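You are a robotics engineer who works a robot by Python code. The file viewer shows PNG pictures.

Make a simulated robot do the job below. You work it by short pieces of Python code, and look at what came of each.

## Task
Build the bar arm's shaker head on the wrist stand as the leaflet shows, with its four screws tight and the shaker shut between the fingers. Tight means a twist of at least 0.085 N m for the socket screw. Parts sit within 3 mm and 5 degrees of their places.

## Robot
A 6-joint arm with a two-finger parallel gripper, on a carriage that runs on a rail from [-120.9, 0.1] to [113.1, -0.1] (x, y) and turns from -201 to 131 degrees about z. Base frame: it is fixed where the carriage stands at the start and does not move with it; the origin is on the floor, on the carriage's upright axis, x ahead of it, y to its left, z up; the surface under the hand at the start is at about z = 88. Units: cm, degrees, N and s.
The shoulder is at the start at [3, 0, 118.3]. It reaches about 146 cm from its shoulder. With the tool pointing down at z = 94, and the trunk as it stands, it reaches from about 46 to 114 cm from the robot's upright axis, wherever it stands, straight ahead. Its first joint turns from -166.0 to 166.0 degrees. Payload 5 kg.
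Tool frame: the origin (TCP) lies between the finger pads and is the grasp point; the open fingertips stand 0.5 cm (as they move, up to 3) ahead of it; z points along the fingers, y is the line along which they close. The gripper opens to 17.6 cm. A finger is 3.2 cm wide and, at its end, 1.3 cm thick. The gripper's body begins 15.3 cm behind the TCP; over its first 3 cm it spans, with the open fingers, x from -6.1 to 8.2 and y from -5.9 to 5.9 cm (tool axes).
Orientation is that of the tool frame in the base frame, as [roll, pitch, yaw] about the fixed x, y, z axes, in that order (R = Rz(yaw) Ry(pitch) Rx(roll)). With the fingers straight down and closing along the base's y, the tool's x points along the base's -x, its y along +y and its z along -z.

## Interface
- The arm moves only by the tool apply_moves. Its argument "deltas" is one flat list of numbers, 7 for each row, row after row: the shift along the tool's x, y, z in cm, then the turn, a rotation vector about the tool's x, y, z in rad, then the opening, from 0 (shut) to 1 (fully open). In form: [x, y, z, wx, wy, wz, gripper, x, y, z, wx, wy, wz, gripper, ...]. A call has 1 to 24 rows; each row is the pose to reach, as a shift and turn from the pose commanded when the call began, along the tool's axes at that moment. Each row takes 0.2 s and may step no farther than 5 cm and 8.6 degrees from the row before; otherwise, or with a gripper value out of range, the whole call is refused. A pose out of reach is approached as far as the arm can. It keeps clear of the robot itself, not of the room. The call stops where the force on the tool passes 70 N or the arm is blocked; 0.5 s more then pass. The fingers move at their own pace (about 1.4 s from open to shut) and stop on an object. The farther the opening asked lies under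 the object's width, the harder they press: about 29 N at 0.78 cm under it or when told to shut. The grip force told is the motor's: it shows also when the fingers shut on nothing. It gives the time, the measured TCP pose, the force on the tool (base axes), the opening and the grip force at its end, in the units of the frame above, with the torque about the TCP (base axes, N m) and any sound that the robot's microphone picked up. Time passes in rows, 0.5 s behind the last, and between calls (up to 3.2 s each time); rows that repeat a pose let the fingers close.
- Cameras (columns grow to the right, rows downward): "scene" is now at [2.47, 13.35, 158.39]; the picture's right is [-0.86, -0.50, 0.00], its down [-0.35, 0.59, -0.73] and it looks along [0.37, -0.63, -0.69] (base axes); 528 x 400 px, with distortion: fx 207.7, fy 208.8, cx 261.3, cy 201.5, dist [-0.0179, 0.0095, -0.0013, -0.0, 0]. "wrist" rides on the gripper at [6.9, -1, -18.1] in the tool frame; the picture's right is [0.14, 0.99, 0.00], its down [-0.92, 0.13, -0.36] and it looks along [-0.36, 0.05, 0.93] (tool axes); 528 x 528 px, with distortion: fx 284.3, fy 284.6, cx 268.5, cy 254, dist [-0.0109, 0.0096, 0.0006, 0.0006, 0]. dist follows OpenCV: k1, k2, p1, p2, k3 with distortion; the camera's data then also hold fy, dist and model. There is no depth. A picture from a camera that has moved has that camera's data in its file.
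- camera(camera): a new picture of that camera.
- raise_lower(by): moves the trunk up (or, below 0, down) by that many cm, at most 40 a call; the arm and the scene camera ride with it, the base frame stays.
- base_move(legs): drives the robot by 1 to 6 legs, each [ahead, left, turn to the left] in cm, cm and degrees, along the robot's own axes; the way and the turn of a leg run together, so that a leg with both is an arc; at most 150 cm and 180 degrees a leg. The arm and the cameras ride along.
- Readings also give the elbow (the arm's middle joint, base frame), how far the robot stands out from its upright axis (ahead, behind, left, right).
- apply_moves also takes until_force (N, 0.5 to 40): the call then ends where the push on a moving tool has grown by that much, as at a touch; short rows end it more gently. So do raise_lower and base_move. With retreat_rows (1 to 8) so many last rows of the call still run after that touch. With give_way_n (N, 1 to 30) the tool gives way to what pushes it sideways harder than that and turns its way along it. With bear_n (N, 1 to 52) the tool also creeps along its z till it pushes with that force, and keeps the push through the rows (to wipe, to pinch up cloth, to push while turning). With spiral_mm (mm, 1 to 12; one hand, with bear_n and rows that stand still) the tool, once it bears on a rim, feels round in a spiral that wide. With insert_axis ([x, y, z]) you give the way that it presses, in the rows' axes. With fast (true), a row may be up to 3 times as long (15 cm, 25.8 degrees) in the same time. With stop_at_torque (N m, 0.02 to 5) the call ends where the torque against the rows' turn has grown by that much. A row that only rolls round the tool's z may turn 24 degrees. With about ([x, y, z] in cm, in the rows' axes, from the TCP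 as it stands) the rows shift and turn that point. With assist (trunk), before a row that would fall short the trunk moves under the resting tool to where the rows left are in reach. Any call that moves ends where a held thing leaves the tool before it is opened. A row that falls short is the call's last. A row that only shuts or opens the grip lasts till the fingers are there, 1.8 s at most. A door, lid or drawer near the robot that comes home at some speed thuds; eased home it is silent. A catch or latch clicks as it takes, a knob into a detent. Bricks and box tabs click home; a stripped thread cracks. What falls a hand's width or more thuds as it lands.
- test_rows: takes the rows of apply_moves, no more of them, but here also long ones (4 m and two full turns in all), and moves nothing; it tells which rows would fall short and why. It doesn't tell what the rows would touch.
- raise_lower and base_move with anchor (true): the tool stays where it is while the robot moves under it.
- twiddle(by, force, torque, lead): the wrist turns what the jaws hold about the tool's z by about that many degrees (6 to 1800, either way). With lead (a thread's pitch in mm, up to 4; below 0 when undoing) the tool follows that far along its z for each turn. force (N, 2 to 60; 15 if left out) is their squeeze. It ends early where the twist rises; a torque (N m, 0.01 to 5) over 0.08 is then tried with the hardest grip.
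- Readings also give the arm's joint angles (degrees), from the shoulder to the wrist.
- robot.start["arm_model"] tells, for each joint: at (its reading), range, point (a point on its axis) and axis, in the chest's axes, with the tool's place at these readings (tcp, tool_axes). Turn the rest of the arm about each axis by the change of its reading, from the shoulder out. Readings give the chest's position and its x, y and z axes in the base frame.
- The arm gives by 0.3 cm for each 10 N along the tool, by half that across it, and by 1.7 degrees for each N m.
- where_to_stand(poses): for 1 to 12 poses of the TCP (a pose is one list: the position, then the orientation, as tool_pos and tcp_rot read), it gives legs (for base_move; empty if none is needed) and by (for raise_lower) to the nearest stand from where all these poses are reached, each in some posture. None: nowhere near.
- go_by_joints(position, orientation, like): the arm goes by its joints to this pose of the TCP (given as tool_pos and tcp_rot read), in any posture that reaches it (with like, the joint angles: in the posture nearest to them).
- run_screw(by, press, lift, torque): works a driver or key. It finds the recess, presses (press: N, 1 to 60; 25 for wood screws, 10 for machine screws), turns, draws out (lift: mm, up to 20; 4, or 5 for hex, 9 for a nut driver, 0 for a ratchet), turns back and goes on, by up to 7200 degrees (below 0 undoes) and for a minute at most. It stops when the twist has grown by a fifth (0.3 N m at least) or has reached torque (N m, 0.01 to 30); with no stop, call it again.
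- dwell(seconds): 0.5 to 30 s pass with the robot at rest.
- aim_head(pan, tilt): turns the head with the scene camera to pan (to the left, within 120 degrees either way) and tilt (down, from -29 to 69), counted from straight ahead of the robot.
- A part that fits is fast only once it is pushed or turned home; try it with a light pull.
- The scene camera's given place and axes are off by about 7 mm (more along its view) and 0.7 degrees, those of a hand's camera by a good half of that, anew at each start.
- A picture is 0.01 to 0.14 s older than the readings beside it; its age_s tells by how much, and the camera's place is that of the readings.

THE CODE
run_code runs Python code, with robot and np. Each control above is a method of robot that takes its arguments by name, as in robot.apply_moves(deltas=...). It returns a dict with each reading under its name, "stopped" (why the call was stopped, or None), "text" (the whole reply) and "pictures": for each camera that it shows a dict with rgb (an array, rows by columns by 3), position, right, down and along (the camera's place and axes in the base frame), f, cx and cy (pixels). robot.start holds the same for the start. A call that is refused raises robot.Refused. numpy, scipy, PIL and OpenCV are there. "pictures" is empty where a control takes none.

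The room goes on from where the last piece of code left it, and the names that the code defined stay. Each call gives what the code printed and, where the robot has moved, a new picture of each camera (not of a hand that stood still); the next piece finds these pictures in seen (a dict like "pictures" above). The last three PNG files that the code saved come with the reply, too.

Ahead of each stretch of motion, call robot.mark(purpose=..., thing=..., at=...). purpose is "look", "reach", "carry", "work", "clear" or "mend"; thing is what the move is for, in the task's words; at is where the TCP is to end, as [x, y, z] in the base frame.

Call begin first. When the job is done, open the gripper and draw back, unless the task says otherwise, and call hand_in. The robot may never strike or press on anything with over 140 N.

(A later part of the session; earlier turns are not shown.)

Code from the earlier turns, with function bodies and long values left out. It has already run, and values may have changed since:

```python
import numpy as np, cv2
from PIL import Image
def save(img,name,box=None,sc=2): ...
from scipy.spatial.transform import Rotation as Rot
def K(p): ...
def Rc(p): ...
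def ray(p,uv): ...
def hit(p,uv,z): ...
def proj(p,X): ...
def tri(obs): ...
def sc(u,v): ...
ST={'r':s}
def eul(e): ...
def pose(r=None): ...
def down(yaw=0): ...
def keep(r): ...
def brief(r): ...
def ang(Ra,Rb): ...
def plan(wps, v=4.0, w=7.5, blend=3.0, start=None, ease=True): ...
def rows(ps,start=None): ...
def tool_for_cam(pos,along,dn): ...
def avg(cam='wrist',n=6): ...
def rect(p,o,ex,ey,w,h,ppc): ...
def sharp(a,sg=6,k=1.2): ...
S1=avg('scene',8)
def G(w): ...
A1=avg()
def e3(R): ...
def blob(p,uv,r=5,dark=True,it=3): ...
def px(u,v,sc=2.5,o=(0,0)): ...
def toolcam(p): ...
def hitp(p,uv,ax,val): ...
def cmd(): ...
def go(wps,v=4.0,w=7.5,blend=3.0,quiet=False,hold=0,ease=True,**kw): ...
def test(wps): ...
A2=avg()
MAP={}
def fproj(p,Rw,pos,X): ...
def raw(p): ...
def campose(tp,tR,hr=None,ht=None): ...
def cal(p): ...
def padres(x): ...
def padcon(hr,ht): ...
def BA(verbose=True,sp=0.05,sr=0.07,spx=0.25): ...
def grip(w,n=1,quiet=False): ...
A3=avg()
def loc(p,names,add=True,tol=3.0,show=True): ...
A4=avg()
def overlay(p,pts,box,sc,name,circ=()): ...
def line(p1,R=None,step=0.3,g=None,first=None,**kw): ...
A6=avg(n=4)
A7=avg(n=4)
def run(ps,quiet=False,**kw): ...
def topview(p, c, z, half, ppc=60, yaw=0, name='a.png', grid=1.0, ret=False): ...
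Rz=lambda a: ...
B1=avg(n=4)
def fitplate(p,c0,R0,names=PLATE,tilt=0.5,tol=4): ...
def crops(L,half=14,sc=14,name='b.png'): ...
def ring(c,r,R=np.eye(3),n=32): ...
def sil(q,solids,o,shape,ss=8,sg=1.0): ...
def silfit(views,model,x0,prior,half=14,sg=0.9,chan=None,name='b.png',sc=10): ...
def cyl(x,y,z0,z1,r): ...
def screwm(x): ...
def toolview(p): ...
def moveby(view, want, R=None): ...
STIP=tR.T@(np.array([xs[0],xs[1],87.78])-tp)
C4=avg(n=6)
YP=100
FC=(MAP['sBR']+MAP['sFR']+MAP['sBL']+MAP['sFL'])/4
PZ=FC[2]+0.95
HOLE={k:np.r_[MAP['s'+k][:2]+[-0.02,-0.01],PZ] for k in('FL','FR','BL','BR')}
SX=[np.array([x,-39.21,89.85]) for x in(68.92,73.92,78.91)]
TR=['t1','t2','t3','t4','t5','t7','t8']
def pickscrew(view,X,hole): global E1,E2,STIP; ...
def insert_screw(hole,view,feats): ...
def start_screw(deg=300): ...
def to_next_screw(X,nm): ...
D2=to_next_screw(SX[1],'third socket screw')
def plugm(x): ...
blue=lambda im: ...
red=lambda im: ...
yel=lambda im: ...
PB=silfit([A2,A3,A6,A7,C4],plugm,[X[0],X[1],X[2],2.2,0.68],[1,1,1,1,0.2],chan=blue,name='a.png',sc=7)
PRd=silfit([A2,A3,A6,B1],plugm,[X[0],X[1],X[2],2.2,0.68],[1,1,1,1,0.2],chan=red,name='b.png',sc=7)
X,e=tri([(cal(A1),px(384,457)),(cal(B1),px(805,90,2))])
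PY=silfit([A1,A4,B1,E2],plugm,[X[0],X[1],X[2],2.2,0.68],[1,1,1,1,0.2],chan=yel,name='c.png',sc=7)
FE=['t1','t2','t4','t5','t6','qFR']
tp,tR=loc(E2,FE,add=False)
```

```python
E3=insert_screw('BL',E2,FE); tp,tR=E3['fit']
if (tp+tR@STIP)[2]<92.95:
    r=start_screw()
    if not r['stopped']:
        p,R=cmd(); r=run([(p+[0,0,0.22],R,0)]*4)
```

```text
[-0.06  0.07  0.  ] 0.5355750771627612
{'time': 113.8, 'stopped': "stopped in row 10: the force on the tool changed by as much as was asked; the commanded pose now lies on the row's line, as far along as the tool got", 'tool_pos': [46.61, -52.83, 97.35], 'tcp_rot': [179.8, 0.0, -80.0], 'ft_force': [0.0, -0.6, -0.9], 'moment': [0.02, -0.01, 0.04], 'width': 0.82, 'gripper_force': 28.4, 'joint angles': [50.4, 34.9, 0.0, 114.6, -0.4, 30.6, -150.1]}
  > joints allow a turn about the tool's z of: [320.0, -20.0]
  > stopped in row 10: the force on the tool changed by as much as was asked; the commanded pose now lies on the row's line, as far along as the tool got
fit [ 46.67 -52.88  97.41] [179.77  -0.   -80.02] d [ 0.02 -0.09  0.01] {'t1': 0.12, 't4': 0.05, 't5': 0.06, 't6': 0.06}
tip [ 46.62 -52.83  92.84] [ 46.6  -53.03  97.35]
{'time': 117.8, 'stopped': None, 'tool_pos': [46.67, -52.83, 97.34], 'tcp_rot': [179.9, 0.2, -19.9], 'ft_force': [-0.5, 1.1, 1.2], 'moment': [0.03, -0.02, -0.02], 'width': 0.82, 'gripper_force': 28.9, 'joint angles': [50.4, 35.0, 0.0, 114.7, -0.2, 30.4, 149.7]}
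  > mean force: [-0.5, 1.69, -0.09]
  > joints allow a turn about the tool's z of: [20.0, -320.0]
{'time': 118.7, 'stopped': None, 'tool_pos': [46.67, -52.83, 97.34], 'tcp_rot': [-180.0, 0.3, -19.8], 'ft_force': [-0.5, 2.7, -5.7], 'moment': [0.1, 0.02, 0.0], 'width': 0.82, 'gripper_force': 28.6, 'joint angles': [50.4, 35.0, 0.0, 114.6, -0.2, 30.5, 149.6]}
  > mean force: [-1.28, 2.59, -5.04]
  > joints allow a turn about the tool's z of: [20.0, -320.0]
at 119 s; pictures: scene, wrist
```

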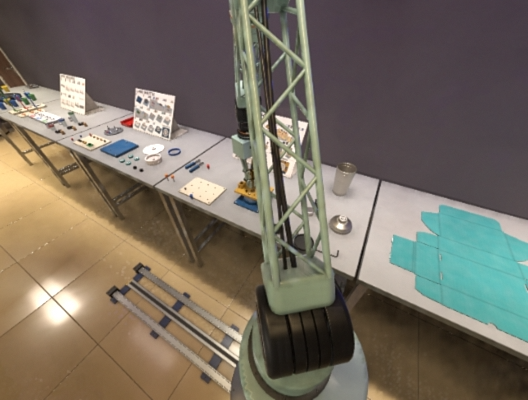

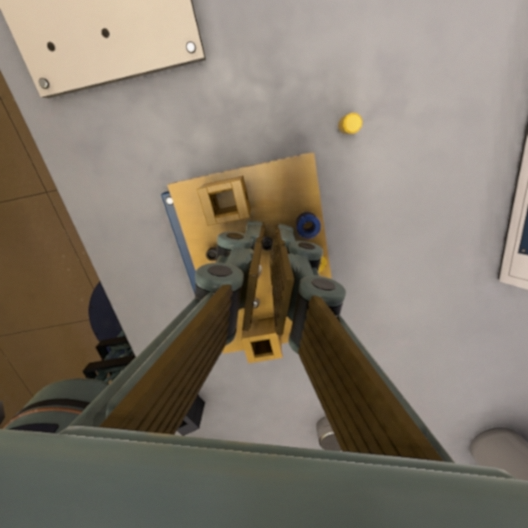

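```python
def to_next_screw(X,nm):
    p,R=cmd(); p=p+[0,0.03,-0.2]
    robot.mark(purpose='clear',thing='socket screw',at=[float(p[0]),float(p[1]),101])
    run([(p,R,0),(p,R,G(1.22)),(p,R,G(1.22))],quiet=True)
    robot.mark(purpose='reach',thing=nm,at=[float(X[0]),float(X[1]),92.45])
    a=p+[0,0,3.8]; b=np.r_[X[:2],100.5]
    r=go([(p+[0,0,2.0],R,None),(a,down(-190),None)]+[(a+(b-a)*k/3,down(-190+k*93),G(1.8)) for k in(1,2,3)]+[(b+[0,0,-3],down(YP),None),(X+[0,-0.1,4.2],down(YP),G(1.8))],v=2.6,w=21,blend=1.2,fast=True)
    v=avg(n=4); loc(v,TR,add=False); return v
D3=to_next_screw(SX[2],'fourth socket screw')
pickscrew(D3,SX[2],'FR')
FE=['t1','t5','t6','b4','b1']
tp,tR=loc(E2,FE,add=False); print('tip',tp+tR@STIP,HOLE['FR'])
topview(E2,FC,PZ,(8.5,7.5),70,180,'a.png');
overlay(E2,[],(245,215,295,265),14,'b.png',[(HOLE['FR'],0.3),(tp+tR@STIP,0.25,(255,0,0))])
```

```text
{'time': 124.3, 'stopped': None, 'tool_pos': [78.97, -39.0, 94.18], 'tcp_rot': [179.8, -0.1, -79.8], 'ft_force': [-0.1, -0.2, 0.5], 'moment': [0.04, -0.04, 0.0], 'width': 1.71, 'gripper_force': 0.1, 'joint angles': [27.2, 47.0, 0.0, 91.0, -0.4, 42.1, -127.1]}
  > joints allow a turn about the tool's z of: [300.0, -40.0]
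fit [ 78.84 -39.15  94.11] [179.7   -0.07 -79.83] d [-0.06 -0.14 -0.  ] {'t1': 0.03, 't2': 0.06, 't3': 0.23, 't4': 0.17, 't5': 0.06, 't7': 0.13, 't8': 0.21}
{'time': 125.8, 'stopped': None, 'tool_pos': [78.97, -39.23, 92.48], 'tcp_rot': [179.7, -0.1, -79.8], 'ft_force': [-0.5, -0.2, -0.3], 'moment': [0.03, -0.02, 0.0], 'width': 0.9, 'gripper_force': 28.6, 'joint angles': [27.2, 48.1, 0.0, 91.0, -0.4, 41.1, -127.1]}
  > mean force: [0.44, 0.07, 0.09]
  > joints allow a turn about the tool's z of: [300.0, -40.0]
fit [ 78.97 -39.24  92.47] [179.63  -0.09 -79.85] d [-0.03 -0.05  0.  ] {'t1': 0.04, 't2': 0.08, 't3': 0.23, 't4': 0.12, 't5': 0.07, 't7': 0.08, 't8': 0.32}
tip in tool [-0.05  0.02  4.64]
{'time': 129.9, 'stopped': None, 'tool_pos': [42.2, -48.51, 99.08], 'tcp_rot': [179.7, 0.0, -79.9], 'ft_force': [0.1, 0.4, 0.1], 'moment': [-0.07, 0.04, -0.01], 'width': 0.9, 'gripper_force': 28.6, 'joint angles': [51.0, 30.5, 0.0, 122.2, -0.6, 27.4, -150.6]}
  > joints allow a turn about the tool's z of: [320.0, -20.0]
fit [ 42.19 -48.59  98.97] [179.65   0.03 -79.9 ] d [-0.03 -0.04 -0.04] {'t1': 0.03, 't5': 0.02, 't6': 0.04}
tip [ 42.13 -48.55  94.33] [ 42.2  -48.47  93.69]
at 130 s; pictures: scene, wrist, a.png, b.png
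```

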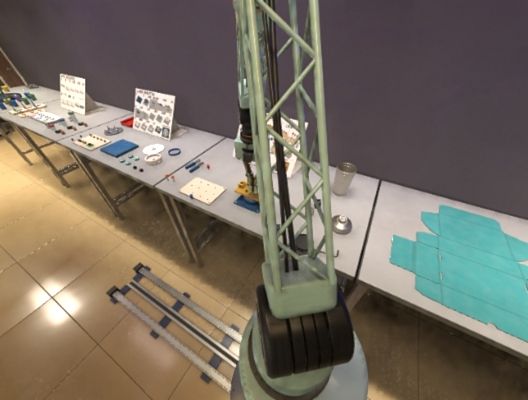

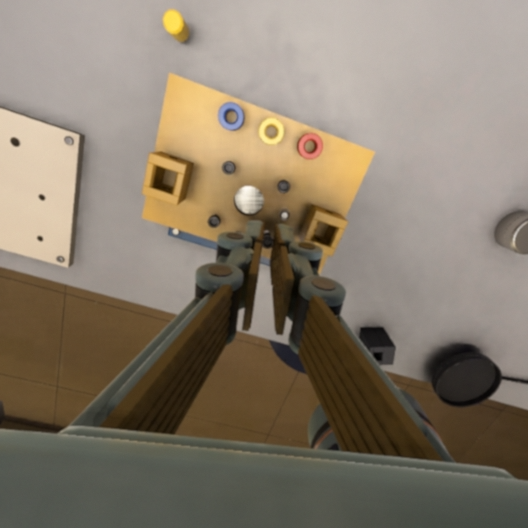

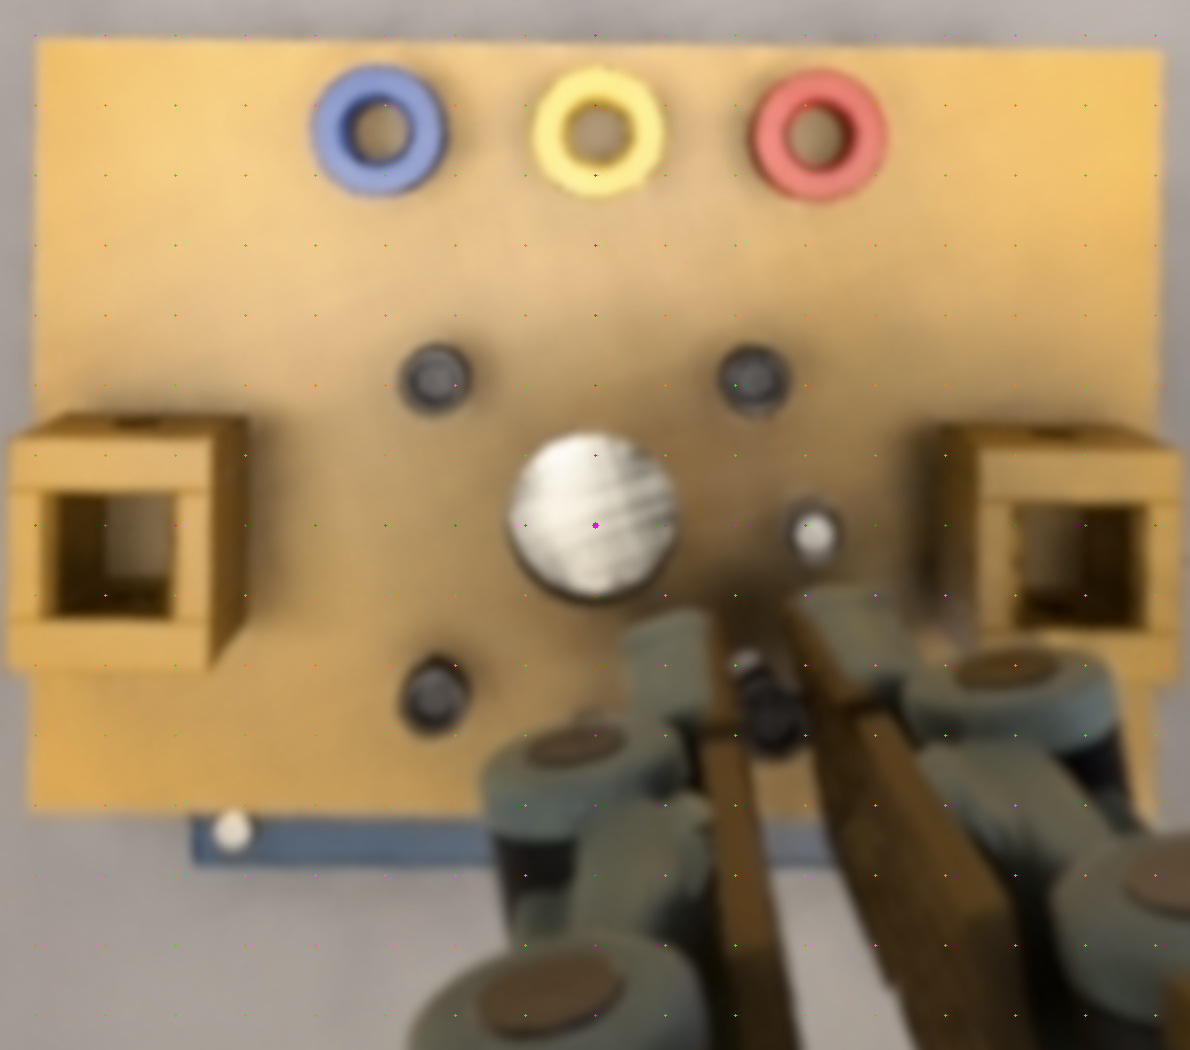

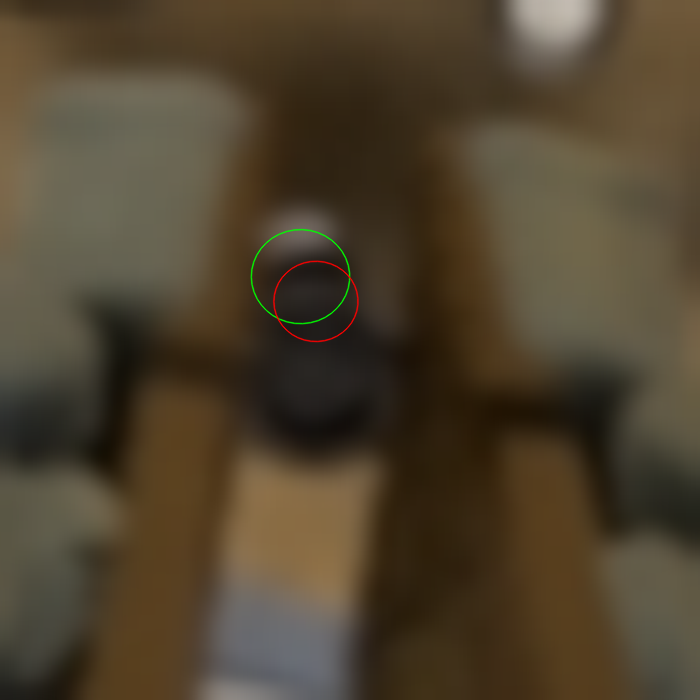

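```python
def gam(a,g=0.6): return (255*(a/255.)**g).astype(np.uint8)
im=np.hstack([np.array(Image.fromarray(gam(q['rgb'][222:258,252:284])).resize((32*12,36*12),Image.LANCZOS)) for q in(E1,E2,E3)]); 
for y in range(0,36*12,48): cv2.line(im,(0,y),(im.shape[1],y),(0,255,0),1)
Image.fromarray(im).save('b.png')
overlay(D3,[],(245,215,295,265),14,'a.png',[(SX[2],0.43),(SX[2]-[0,0,0.5],0.43,(255,0,0))])
```

```text
at 130 s; pictures: b.png, a.png
```

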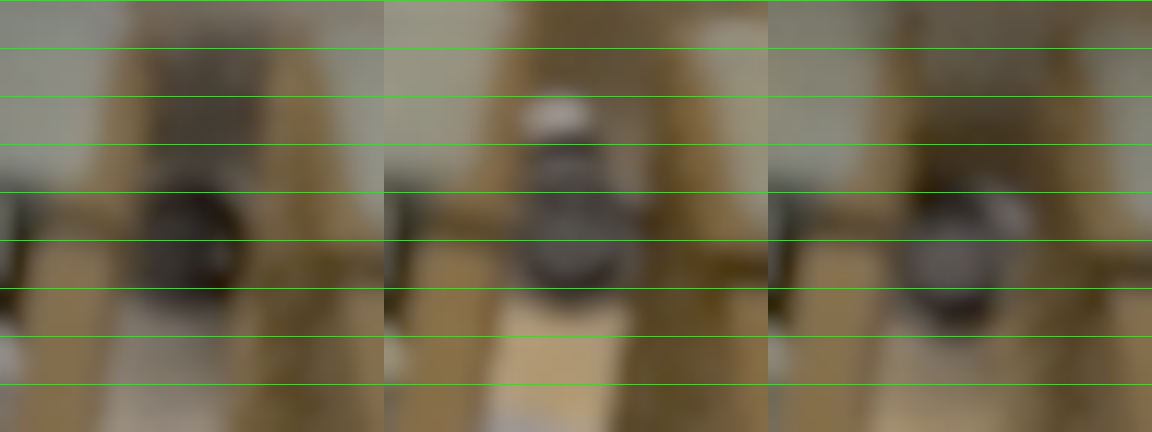

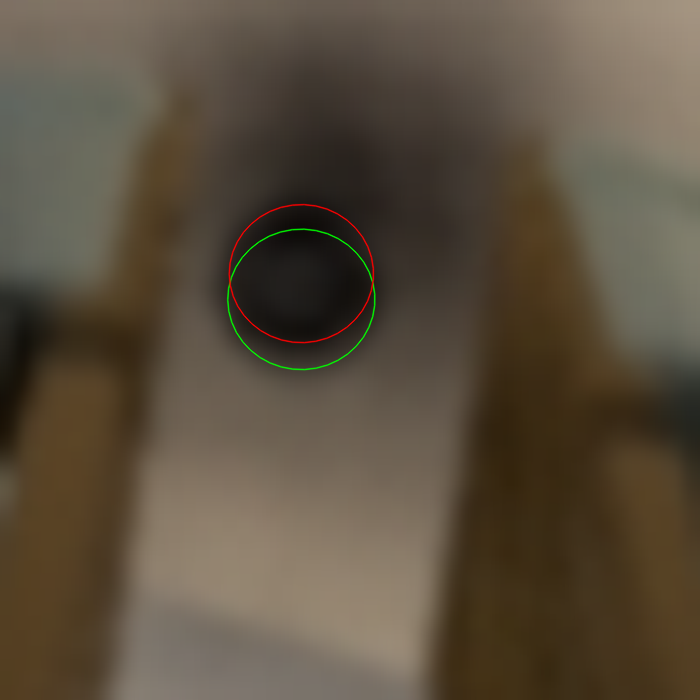

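```python
STIP[0]=0.06; HOLE['FR']=np.array([42.24,-48.48,PZ])
E3=insert_screw('FR',E2,FE); tp,tR=E3['fit']
if (tp+tR@STIP)[2]<92.95:
    r=start_screw()
    if not r['stopped']:
        p,R=cmd(); r=run([(p+[0,0,0.22],R,0)]*4)
```

```text
[0.09 0.17 0.  ] 0.6454512587991132
{'time': 132.4, 'stopped': "stopped in row 10: the force on the tool changed by as much as was asked; the commanded pose now lies on the row's line, as far along as the tool got", 'tool_pos': [42.31, -48.29, 97.71], 'tcp_rot': [179.1, 0.2, -79.9], 'ft_force': [-0.2, 0.2, 0.8], 'moment': [0.0, 0.0, 0.02], 'width': 0.0, 'gripper_force': 17.4, 'joint angles': [50.5, 31.6, 0.0, 122.2, -1.6, 26.7, -149.2]}
  > joints allow a turn about the tool's z of: [320.0, -20.0]
  > stopped in row 10: the force on the tool changed by as much as was asked; the commanded pose now lies on the row's line, as far along as the tool got
fit [ 42.24 -48.33  97.72] [179.16   0.24 -80.24] d [-0.1  -0.04  0.04] {'t5': 0.42, 't6': 0.06, 'b4': 0.47}
tip [ 42.16 -48.39  93.09] [ 42.33 -48.47  97.71]
at 132 s; pictures: scene, wrist
```

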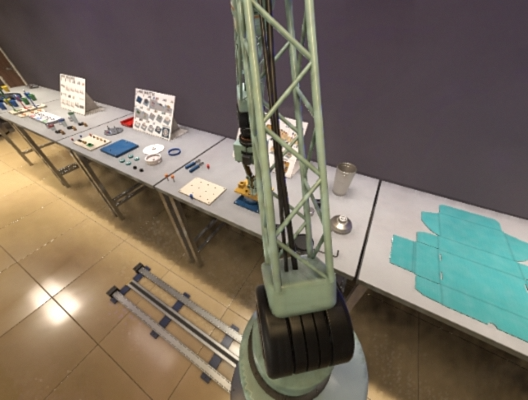

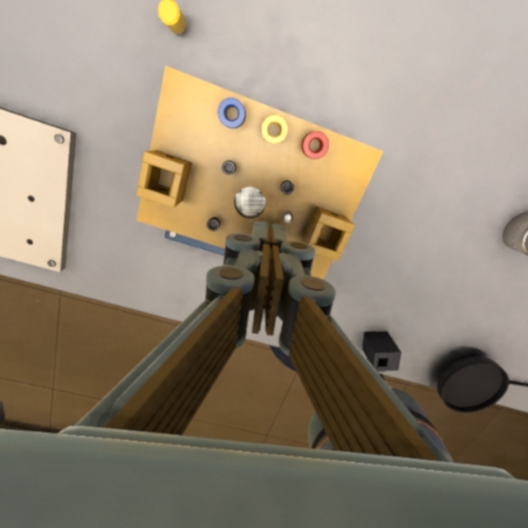

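```python
robot.mark(purpose='mend',thing='fourth socket screw',at=[42.2,-48.5,99.3])
p,R=cmd()
r=go([(p+[-0.05,-0.1,1.0],down(YP),0),(p+[-0.05,-0.1,1.6],down(YP),G(2.0))],v=1.0,hold=1)
E4=avg(n=6); loc(E4,['t1','t5','t6'],add=False); save(E4['rgb'],'a.png',sc=2); save(gam(E4['rgb']),'b.png',box=(225,195,315,285),sc=10)
```

```text
{'time': 133.5, 'stopped': None, 'tool_pos': [42.29, -48.48, 99.32], 'tcp_rot': [179.8, -0.1, -79.8], 'ft_force': [-1.9, 0.8, -0.2], 'moment': [-0.01, -0.01, 0.02], 'width': 1.98, 'gripper_force': 0.0, 'joint angles': [50.8, 30.1, 0.0, 122.3, -0.7, 27.5, -150.3]}
  > joints allow a turn about the tool's z of: [320.0, -20.0]
fit [ 42.3  -48.44  99.31] [179.79  -0.16 -79.9 ] d [-0.01 -0.02  0.01] {'t1': 0.13, 't5': 0.06, 't6': 0.08}
at 134 s; pictures: scene, wrist, a.png, b.png
```

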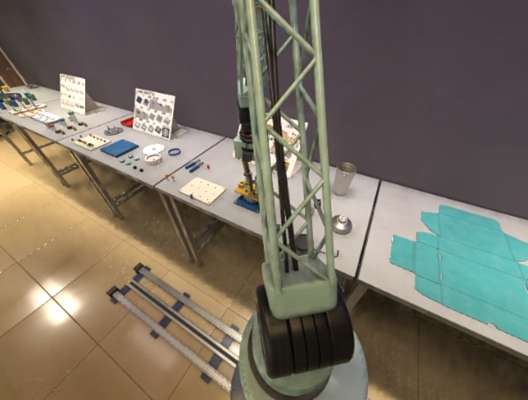

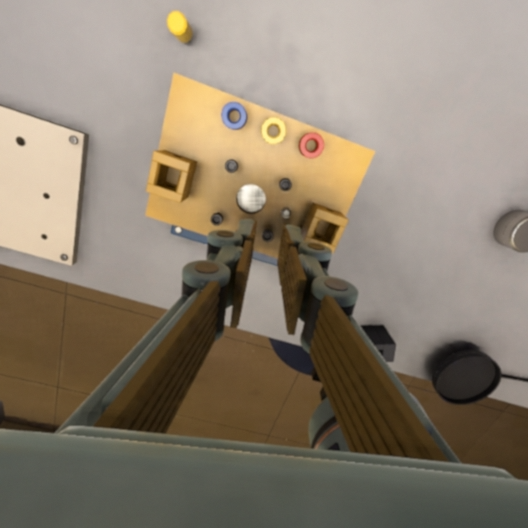

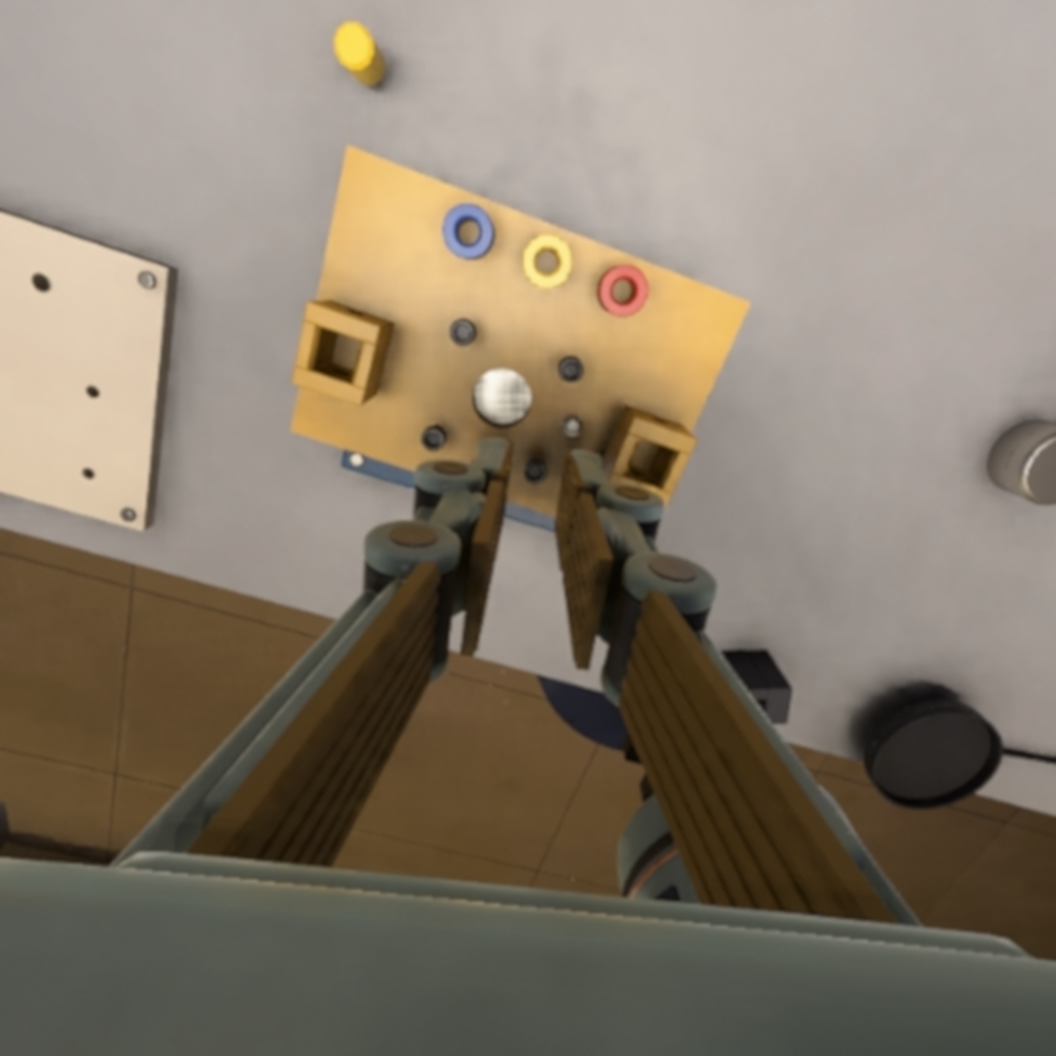

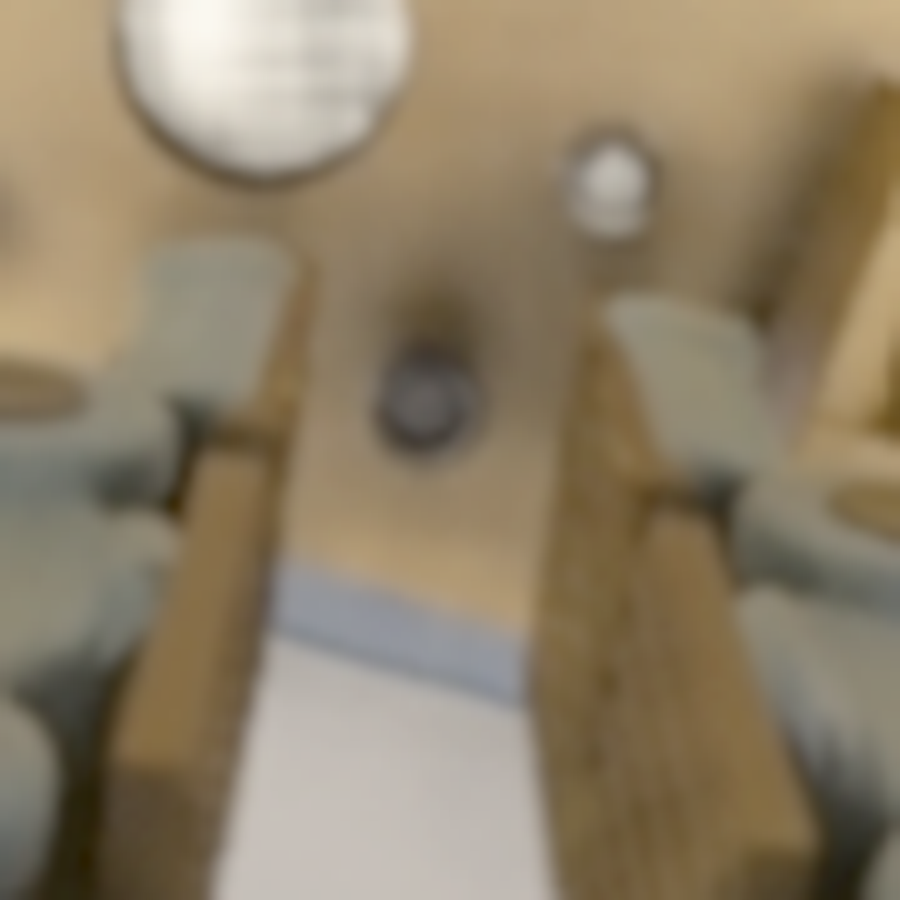

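```python
q=cal(E4)
for k,uv in dict(FR=px(425,402,10,(225,195)),FL=px(434,437,2),BL=px(463,332,2),BR=px(570,369,2)).items():
    b=blob(E4,uv,8.5); print(k,hit(q,uv,94.8),hit(q,b,94.55),MAP['s'+k])
topview(E4,FC,94.8,(4,4),110,180,'a.png');
```

```text
FR [ 42.31 -48.56  94.8 ] [ 42.28 -48.74  94.55] [ 42.22 -48.46  92.74]
FL [ 46.61 -48.6   94.8 ] [ 46.54 -48.59  94.55] [ 46.63 -48.46  92.74]
BL [ 46.6  -52.89  94.8 ] [ 46.55 -52.86  94.55] [ 46.63 -52.89  92.74]
BR [ 42.3  -52.87  94.8 ] [ 42.26 -52.85  94.55] [ 42.22 -52.88  92.74]
at 134 s; pictures: a.png
```

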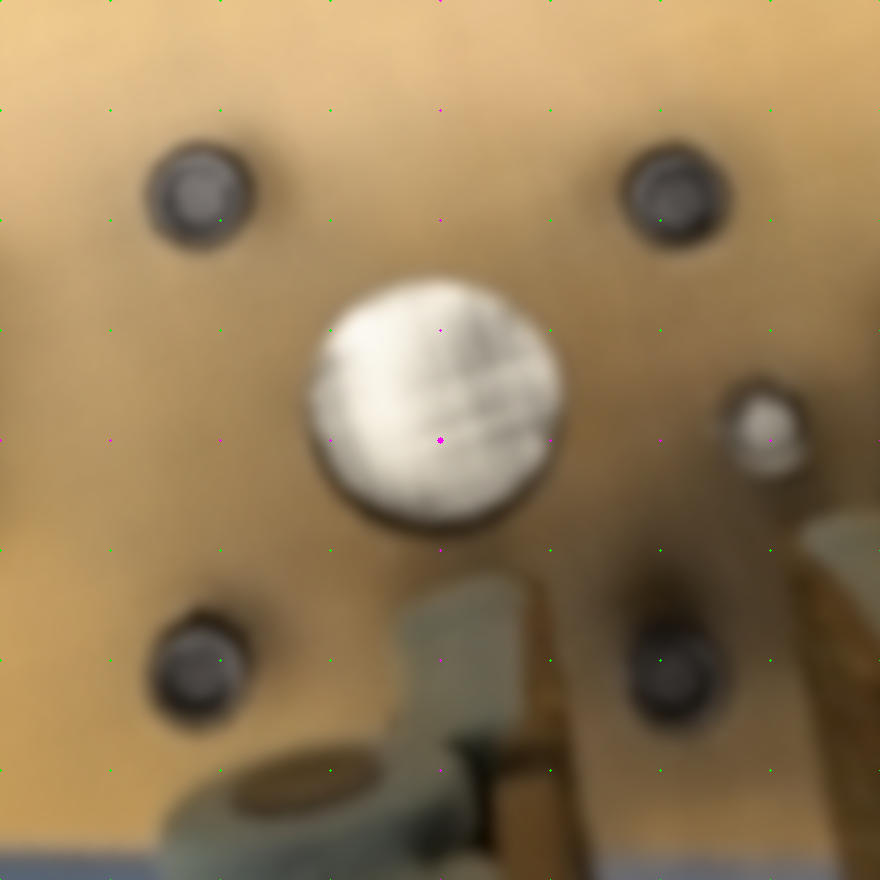

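```python
tg=moveby(E4,[42.25,-48.47,97.36])
r=go([(tg,None,G(1.5))],v=1.2,quiet=True); r=grip(0)
E5=avg(n=3); loc(E5,['t1','t5','t6'],add=False)
if 0.7<r['width']<1.0:
    robot.mark(purpose='work',thing='fourth socket screw',at=[42.25,-48.47,97.3])
    p,R=cmd(); p=p+[0,0,-0.08]; n=14
    ps=[(p,R,0)]+[(p,R@Rz(300*(i+1)/n),0) for i in range(n)]; ps+=[ps[-1]]*2
    r=run(ps,stop_at_torque=0.2)
    if not r['stopped']:
        p,R=cmd(); r=run([(p+[0,0,0.2],R,0)]*4)
```

```text
{'time': 135.1, 'stopped': None, 'tool_pos': [42.22, -48.44, 97.48], 'tcp_rot': [179.8, -0.1, -79.8], 'ft_force': [0.6, 0.0, -0.1], 'moment': [0.03, -0.01, 0.02], 'width': 0.83, 'gripper_force': 28.4, 'joint angles': [50.9, 31.7, 0.0, 122.7, -0.7, 25.5, -150.4]}
  > mean force: [0.01, -0.06, 0.23]
  > joints allow a turn about the tool's z of: [320.0, -20.0]
fit [ 42.27 -48.51  97.45] [179.77  -0.18 -79.89] d [ 0.04 -0.06 -0.  ] {'t5': 0.03, 't6': 0.07}
{'time': 139.2, 'stopped': None, 'tool_pos': [42.29, -48.44, 97.32], 'tcp_rot': [179.6, -0.1, -20.0], 'ft_force': [-1.0, 1.3, 0.0], 'moment': [0.07, 0.12, -0.02], 'width': 0.83, 'gripper_force': 28.1, 'joint angles': [50.9, 31.7, 0.0, 122.9, -0.5, 25.1, 149.6]}
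  > mean force: [-0.16, 2.12, 0.4]
  > joints allow a turn about the tool's z of: [20.0, -320.0]
{'time': 140.1, 'stopped': None, 'tool_pos': [42.28, -48.45, 97.32], 'tcp_rot': [179.7, -0.1, -19.9], 'ft_force': [3.4, 2.0, -5.2], 'moment': [0.04, -0.08, 0.01], 'width': 0.83, 'gripper_force': 28.8, 'joint angles': [51.0, 31.7, 0.0, 122.9, -0.2, 25.2, 148.9]}
  > mean force: [2.03, 2.33, -4.51]
  > joints allow a turn about the tool's z of: [20.0, -320.0]
at 140 s; pictures: scene, wrist
```

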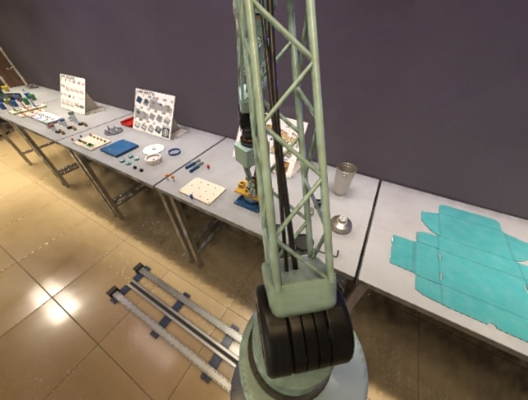

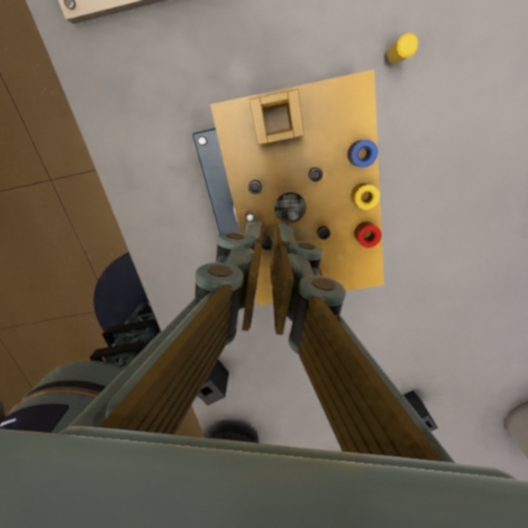

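```python
S3=avg('scene',10); TZ=87.82
def s9(u,v): return px(u,v,9,(270,150))
for n,uv,z in [('keytip',(392,893),88),('keybend',(601,962),88),('keyend',(616,905),88),('seat',(305,835),90.3),('lidtop',(657,615),93),('cap',(358,540),90),('pad2',(432,462),92),('tintop',(692,162),102),('tinbase',(625,375),88)]:
    print(n,hit(S1,s9(*uv),z))
q=cal(E4)
print('key in wrist',hit(q,px(1005,751,2),88),hit(q,px(1052,757,2),88))
topview(E3,[18,-45],TZ,(16,14),36,0,'a.png',grid=2); topview(E4,[18,-45],90.3,(16,14),36,0,'b.png',grid=2)
print(robot.where_to_stand(poses=[[2,-39,92,180,0,180],[44,-50,105,180,0,180]])['text'])
```

```text
keytip [  8.51 -37.97  88.  ]
keybend [ -0.5  -39.17  88.  ]
keyend [ -0.28 -42.35  88.  ]
seat [ 12.68 -37.22  90.3 ]
lidtop [  2.6  -55.29  93.  ]
cap [ 17.26 -55.89  90.  ]
pad2 [ 15.53 -61.17  92.  ]
tintop [  9.33 -79.39 102.  ]
tinbase [  9.07 -78.41  88.  ]
key in wrist [  5.66 -37.8   88.  ] [  2.39 -38.35  88.  ]
legs: [[-14.87, 0.02, 0.0]]
by: -10.0
at 140 s; pictures: scene, wrist, a.png, b.png
```

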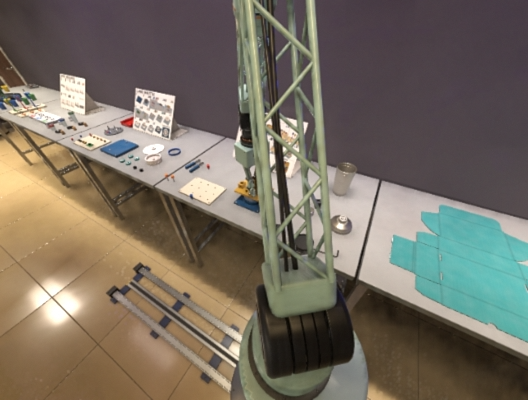

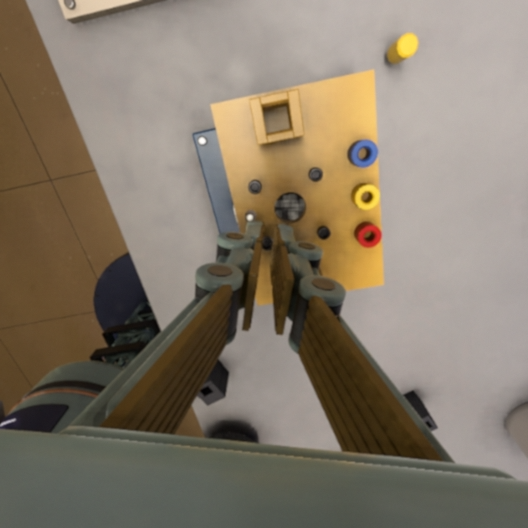

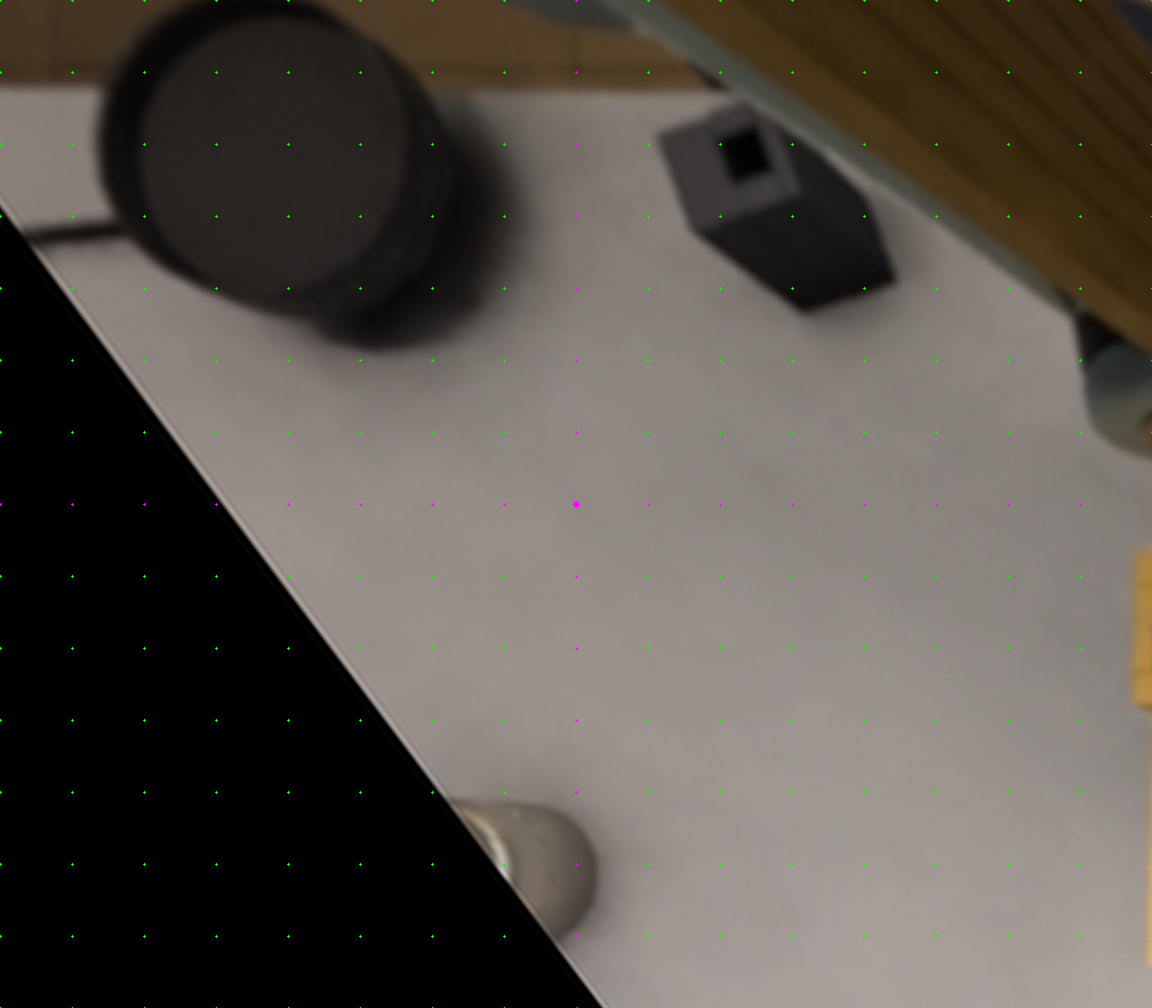

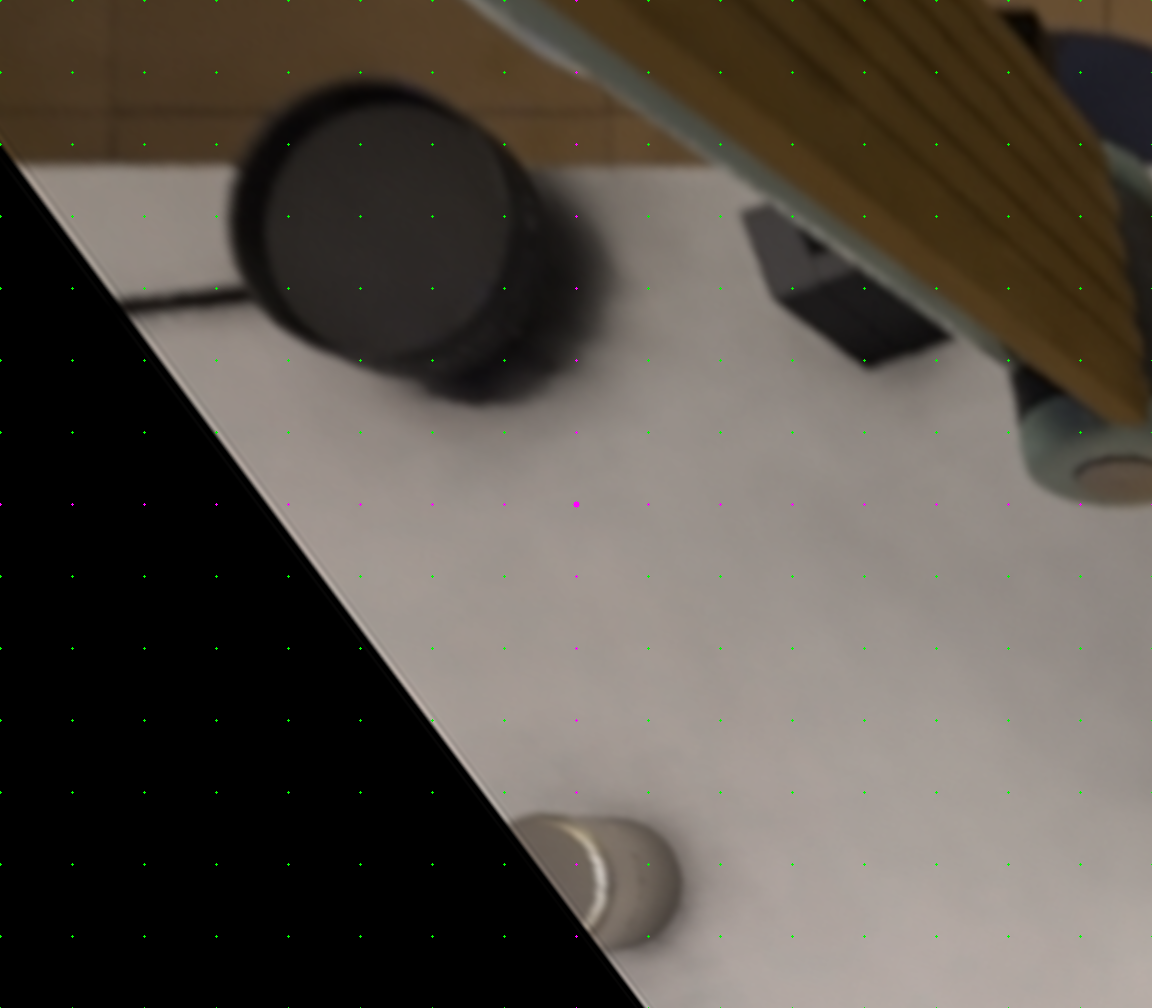

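```python
p,R=cmd(); p=p+[0.02,0.03,-0.17]
robot.mark(purpose='clear',thing='fourth socket screw',at=[42.3,-48.5,101])
run([(p,R,0),(p,R,G(1.25)),(p,R,G(1.25))],quiet=True)
robot.mark(purpose='reach',thing='hex key',at=[2.5,-38.1,90.9])
a=p+[0,0,3.8]; b=np.array([29.6,-38.2,101.0])
r=go([(p+[0,0,2.0],R,None),(a,down(-190),None),((a+b)/2,down(-92),G(1.8)),(b,down(7),G(2.0))],v=2.2,w=20,blend=1.2,fast=True)
def base(dx):
    c0=cmd(); m0=pose(); r=keep(robot.base_move(legs=[[dx,0,0]])); m1=pose()
    ST['cmd']=(c0[0]+m1[0]-m0[0],Rz(e3(m1[1]@m0[1].T)[2])@c0[1]); brief(r); print(r['robot x, y, heading'],r['chest position'],r['chest axes']); return r
r=base(-27)
K1=avg(n=6); save(K1['rgb'],'a.png',sc=2)
```

```text
{'time': 144.9, 'stopped': None, 'tool_pos': [29.58, -38.17, 101.12], 'tcp_rot': [-180.0, -0.4, -172.9], 'ft_force': [0.1, -0.2, -0.1], 'moment': [-0.03, 0.06, -0.02], 'width': 1.96, 'gripper_force': 0.1, 'joint angles': [54.9, 20.7, 0.0, 140.5, -1.0, 18.9, -61.0]}
  > joints allow a turn about the tool's z of: [230.0, -110.0]
{'time': 147.0, 'stopped': None, 'tool_pos': [2.26, -38.18, 100.98], 'tcp_rot': [-179.9, -0.2, -173.0], 'ft_force': [0.3, 0.0, -0.1], 'moment': [-0.03, 0.03, 0.01], 'width': 2.01, 'gripper_force': 0.1, 'joint angles': [55.1, 20.7, 0.0, 140.6, -0.4, 18.7, -61.8]}
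[-27.04, -0.02, -0.3] [-27.13, 0.04, 118.28] [[1.0, -0.0017, -0.0001], [0.0017, 1.0, 0.0], [0.0001, 0.0, 1.0]]
at 147 s; pictures: scene, wrist, a.png
```

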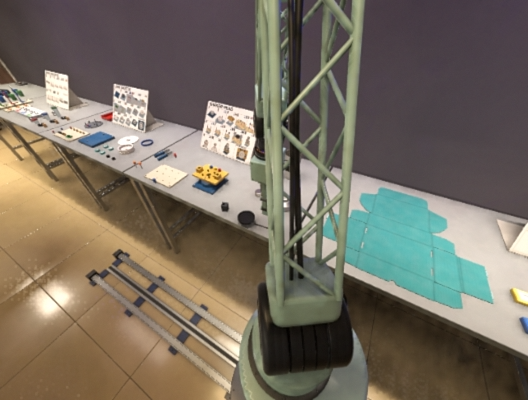

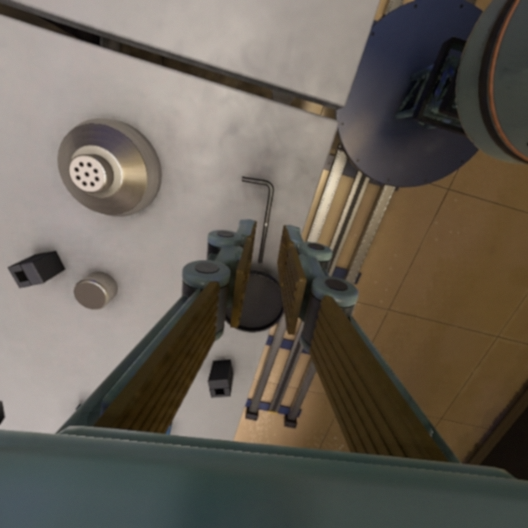

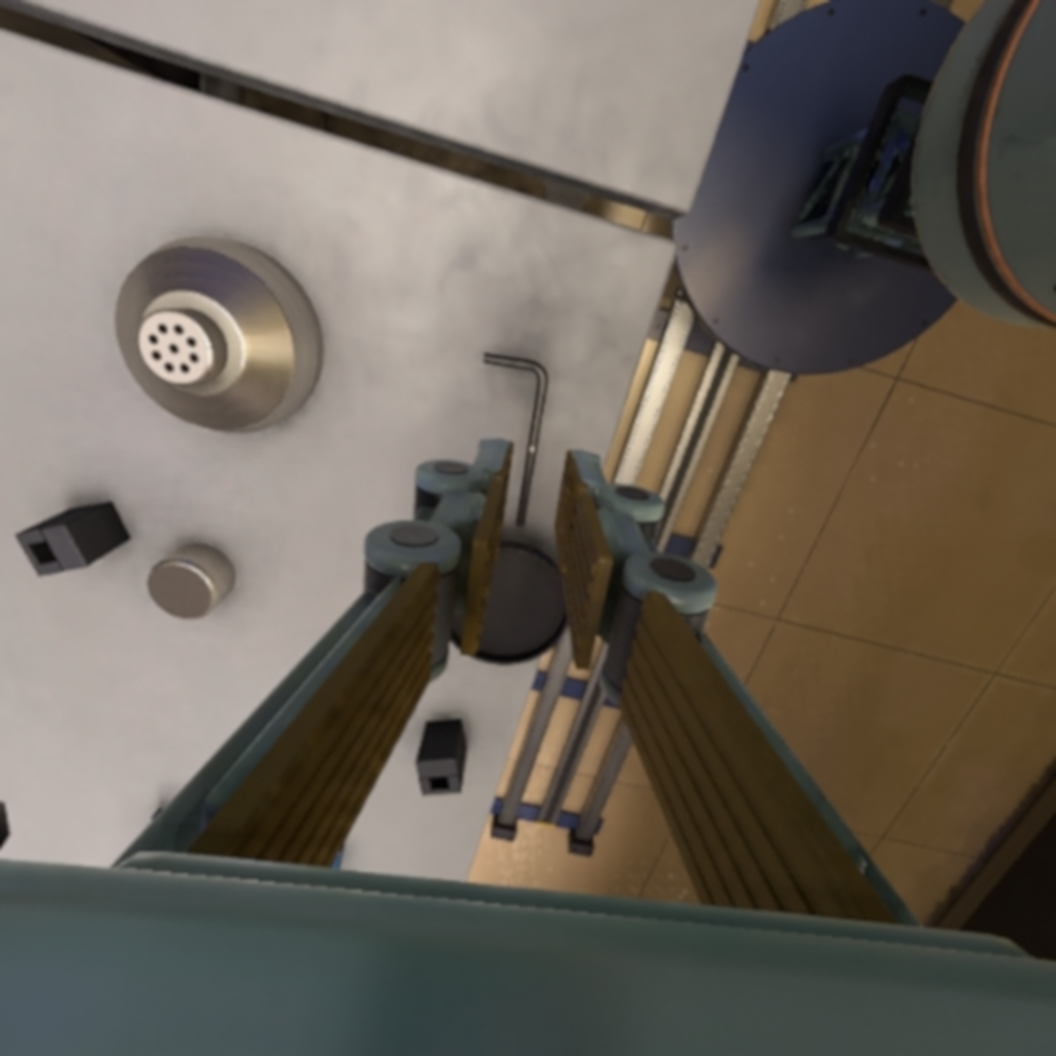

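```python
topview(K1,[5,-39],TZ+0.2,(9,6),70,0,'a.png')
save(K1['rgb'],'b.png',box=(230,165,290,285),sc=9)
print(raw(K1)[0],ST['cmd'][0],e3(ST['cmd'][1]))
```

```text
[  2.27 -38.2  101.02] [  2.28 -38.21 100.86] [ 180.     0.  -173.1]
at 147 s; pictures: a.png, b.png
```

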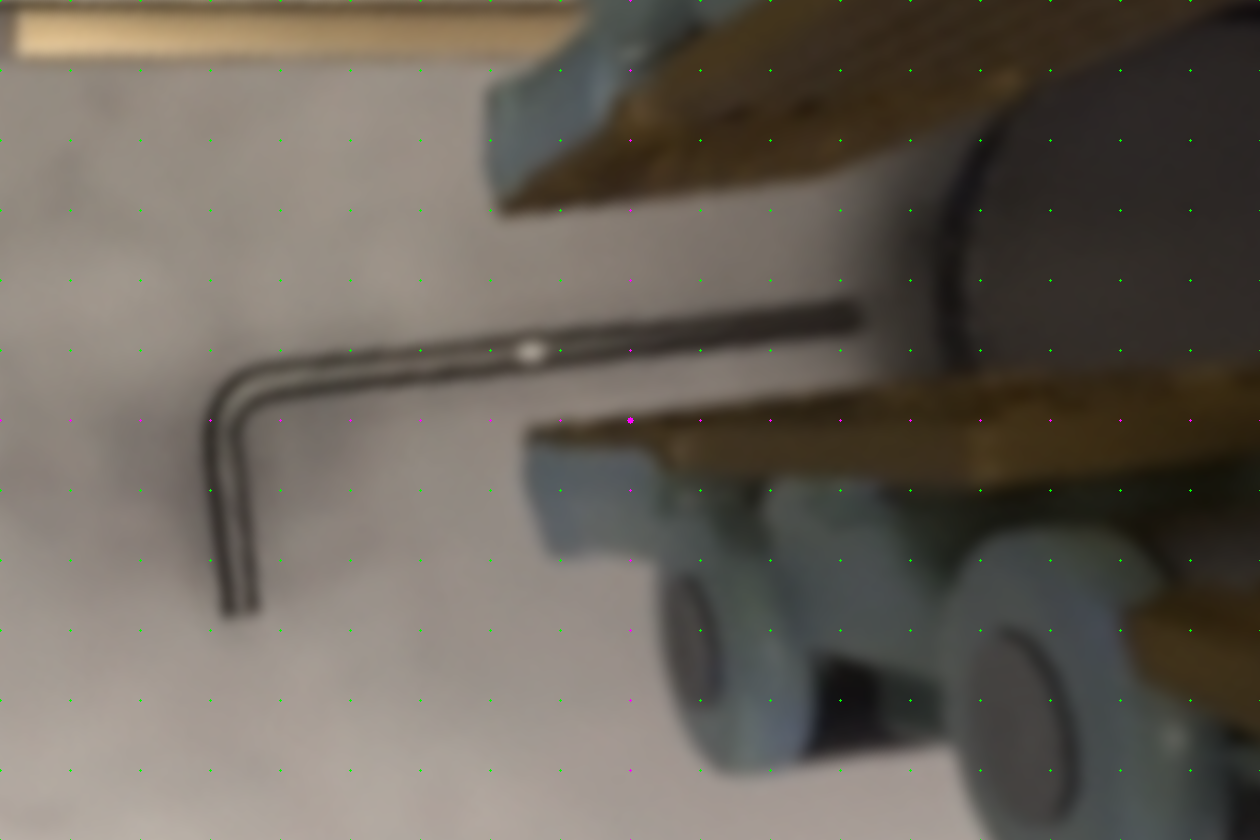

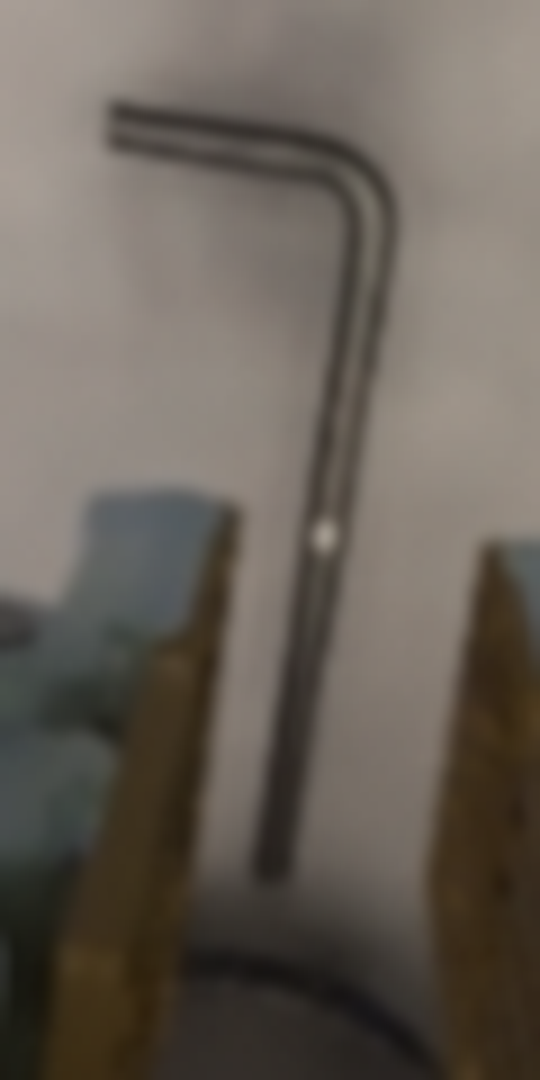

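```python
KC=np.array([-0.87,-38.54,TZ+0.2]); KD=np.array([np.cos(np.radians(6.5)),np.sin(np.radians(6.5)),0]); KG=KC+2.7*KD
def level(psi,tilt=0):  # fingers level along azimuth psi, camera on top; tilt: nose down
    return Rz(psi)@Rot.from_euler('y',-90+tilt,degrees=True).as_matrix()@down(0)
print(level(0))
pk=np.r_[KG[:2],90.8]
for psi in(-45,-60):
    RH=level(psi); ph=MAP['t5']+[0,0,5.7]-RH[:,2]*2.8
    test([(pk,down(6.5),1),(pk+[0,0,14],down(6.5),1),([30,-36,108],level(psi/2,45),1),(ph+[0,0,5],RH,1),(ph,RH,1),(ph-RH[:,2]*3,RH,1),(MAP['t5']+[0,0,14],down(psi+90),1),(MAP['t5']+[0,0,8.5],down(psi+90),1)])
for n in('t4','t5','t6'):
    im=topview(D3 if n!='t6' else D2,MAP[n],MAP[n][2],1.0,150,0,None,0.5); globals()['i_'+n]=im
Image.fromarray(np.hstack([i_t4,i_t5,i_t6])).save('a.png')
```

```text
[[-0.  0.  1.]
 [ 0.  1.  0.]
 [-1.  0. -0.]]
would fall short: row 4, 5, 6, 7 (row 4: joint 3, 6 at its end (1 is at the shoulder); short by 33.7 cm and 51.0 degrees; another posture of the arm reaches the last pose; with assist the robot looks for a place from which the rows are in reach)
would fall short: row 3, 4, 5, 6, 7, 8 (row 3: joint 3, 6 at its end (1 is at the shoulder); short by 4.0 cm and 8.0 degrees; another posture of the arm reaches the last pose; with assist the robot looks for a place from which the rows are in reach)
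at 147 s; pictures: scene, wrist, a.png
```

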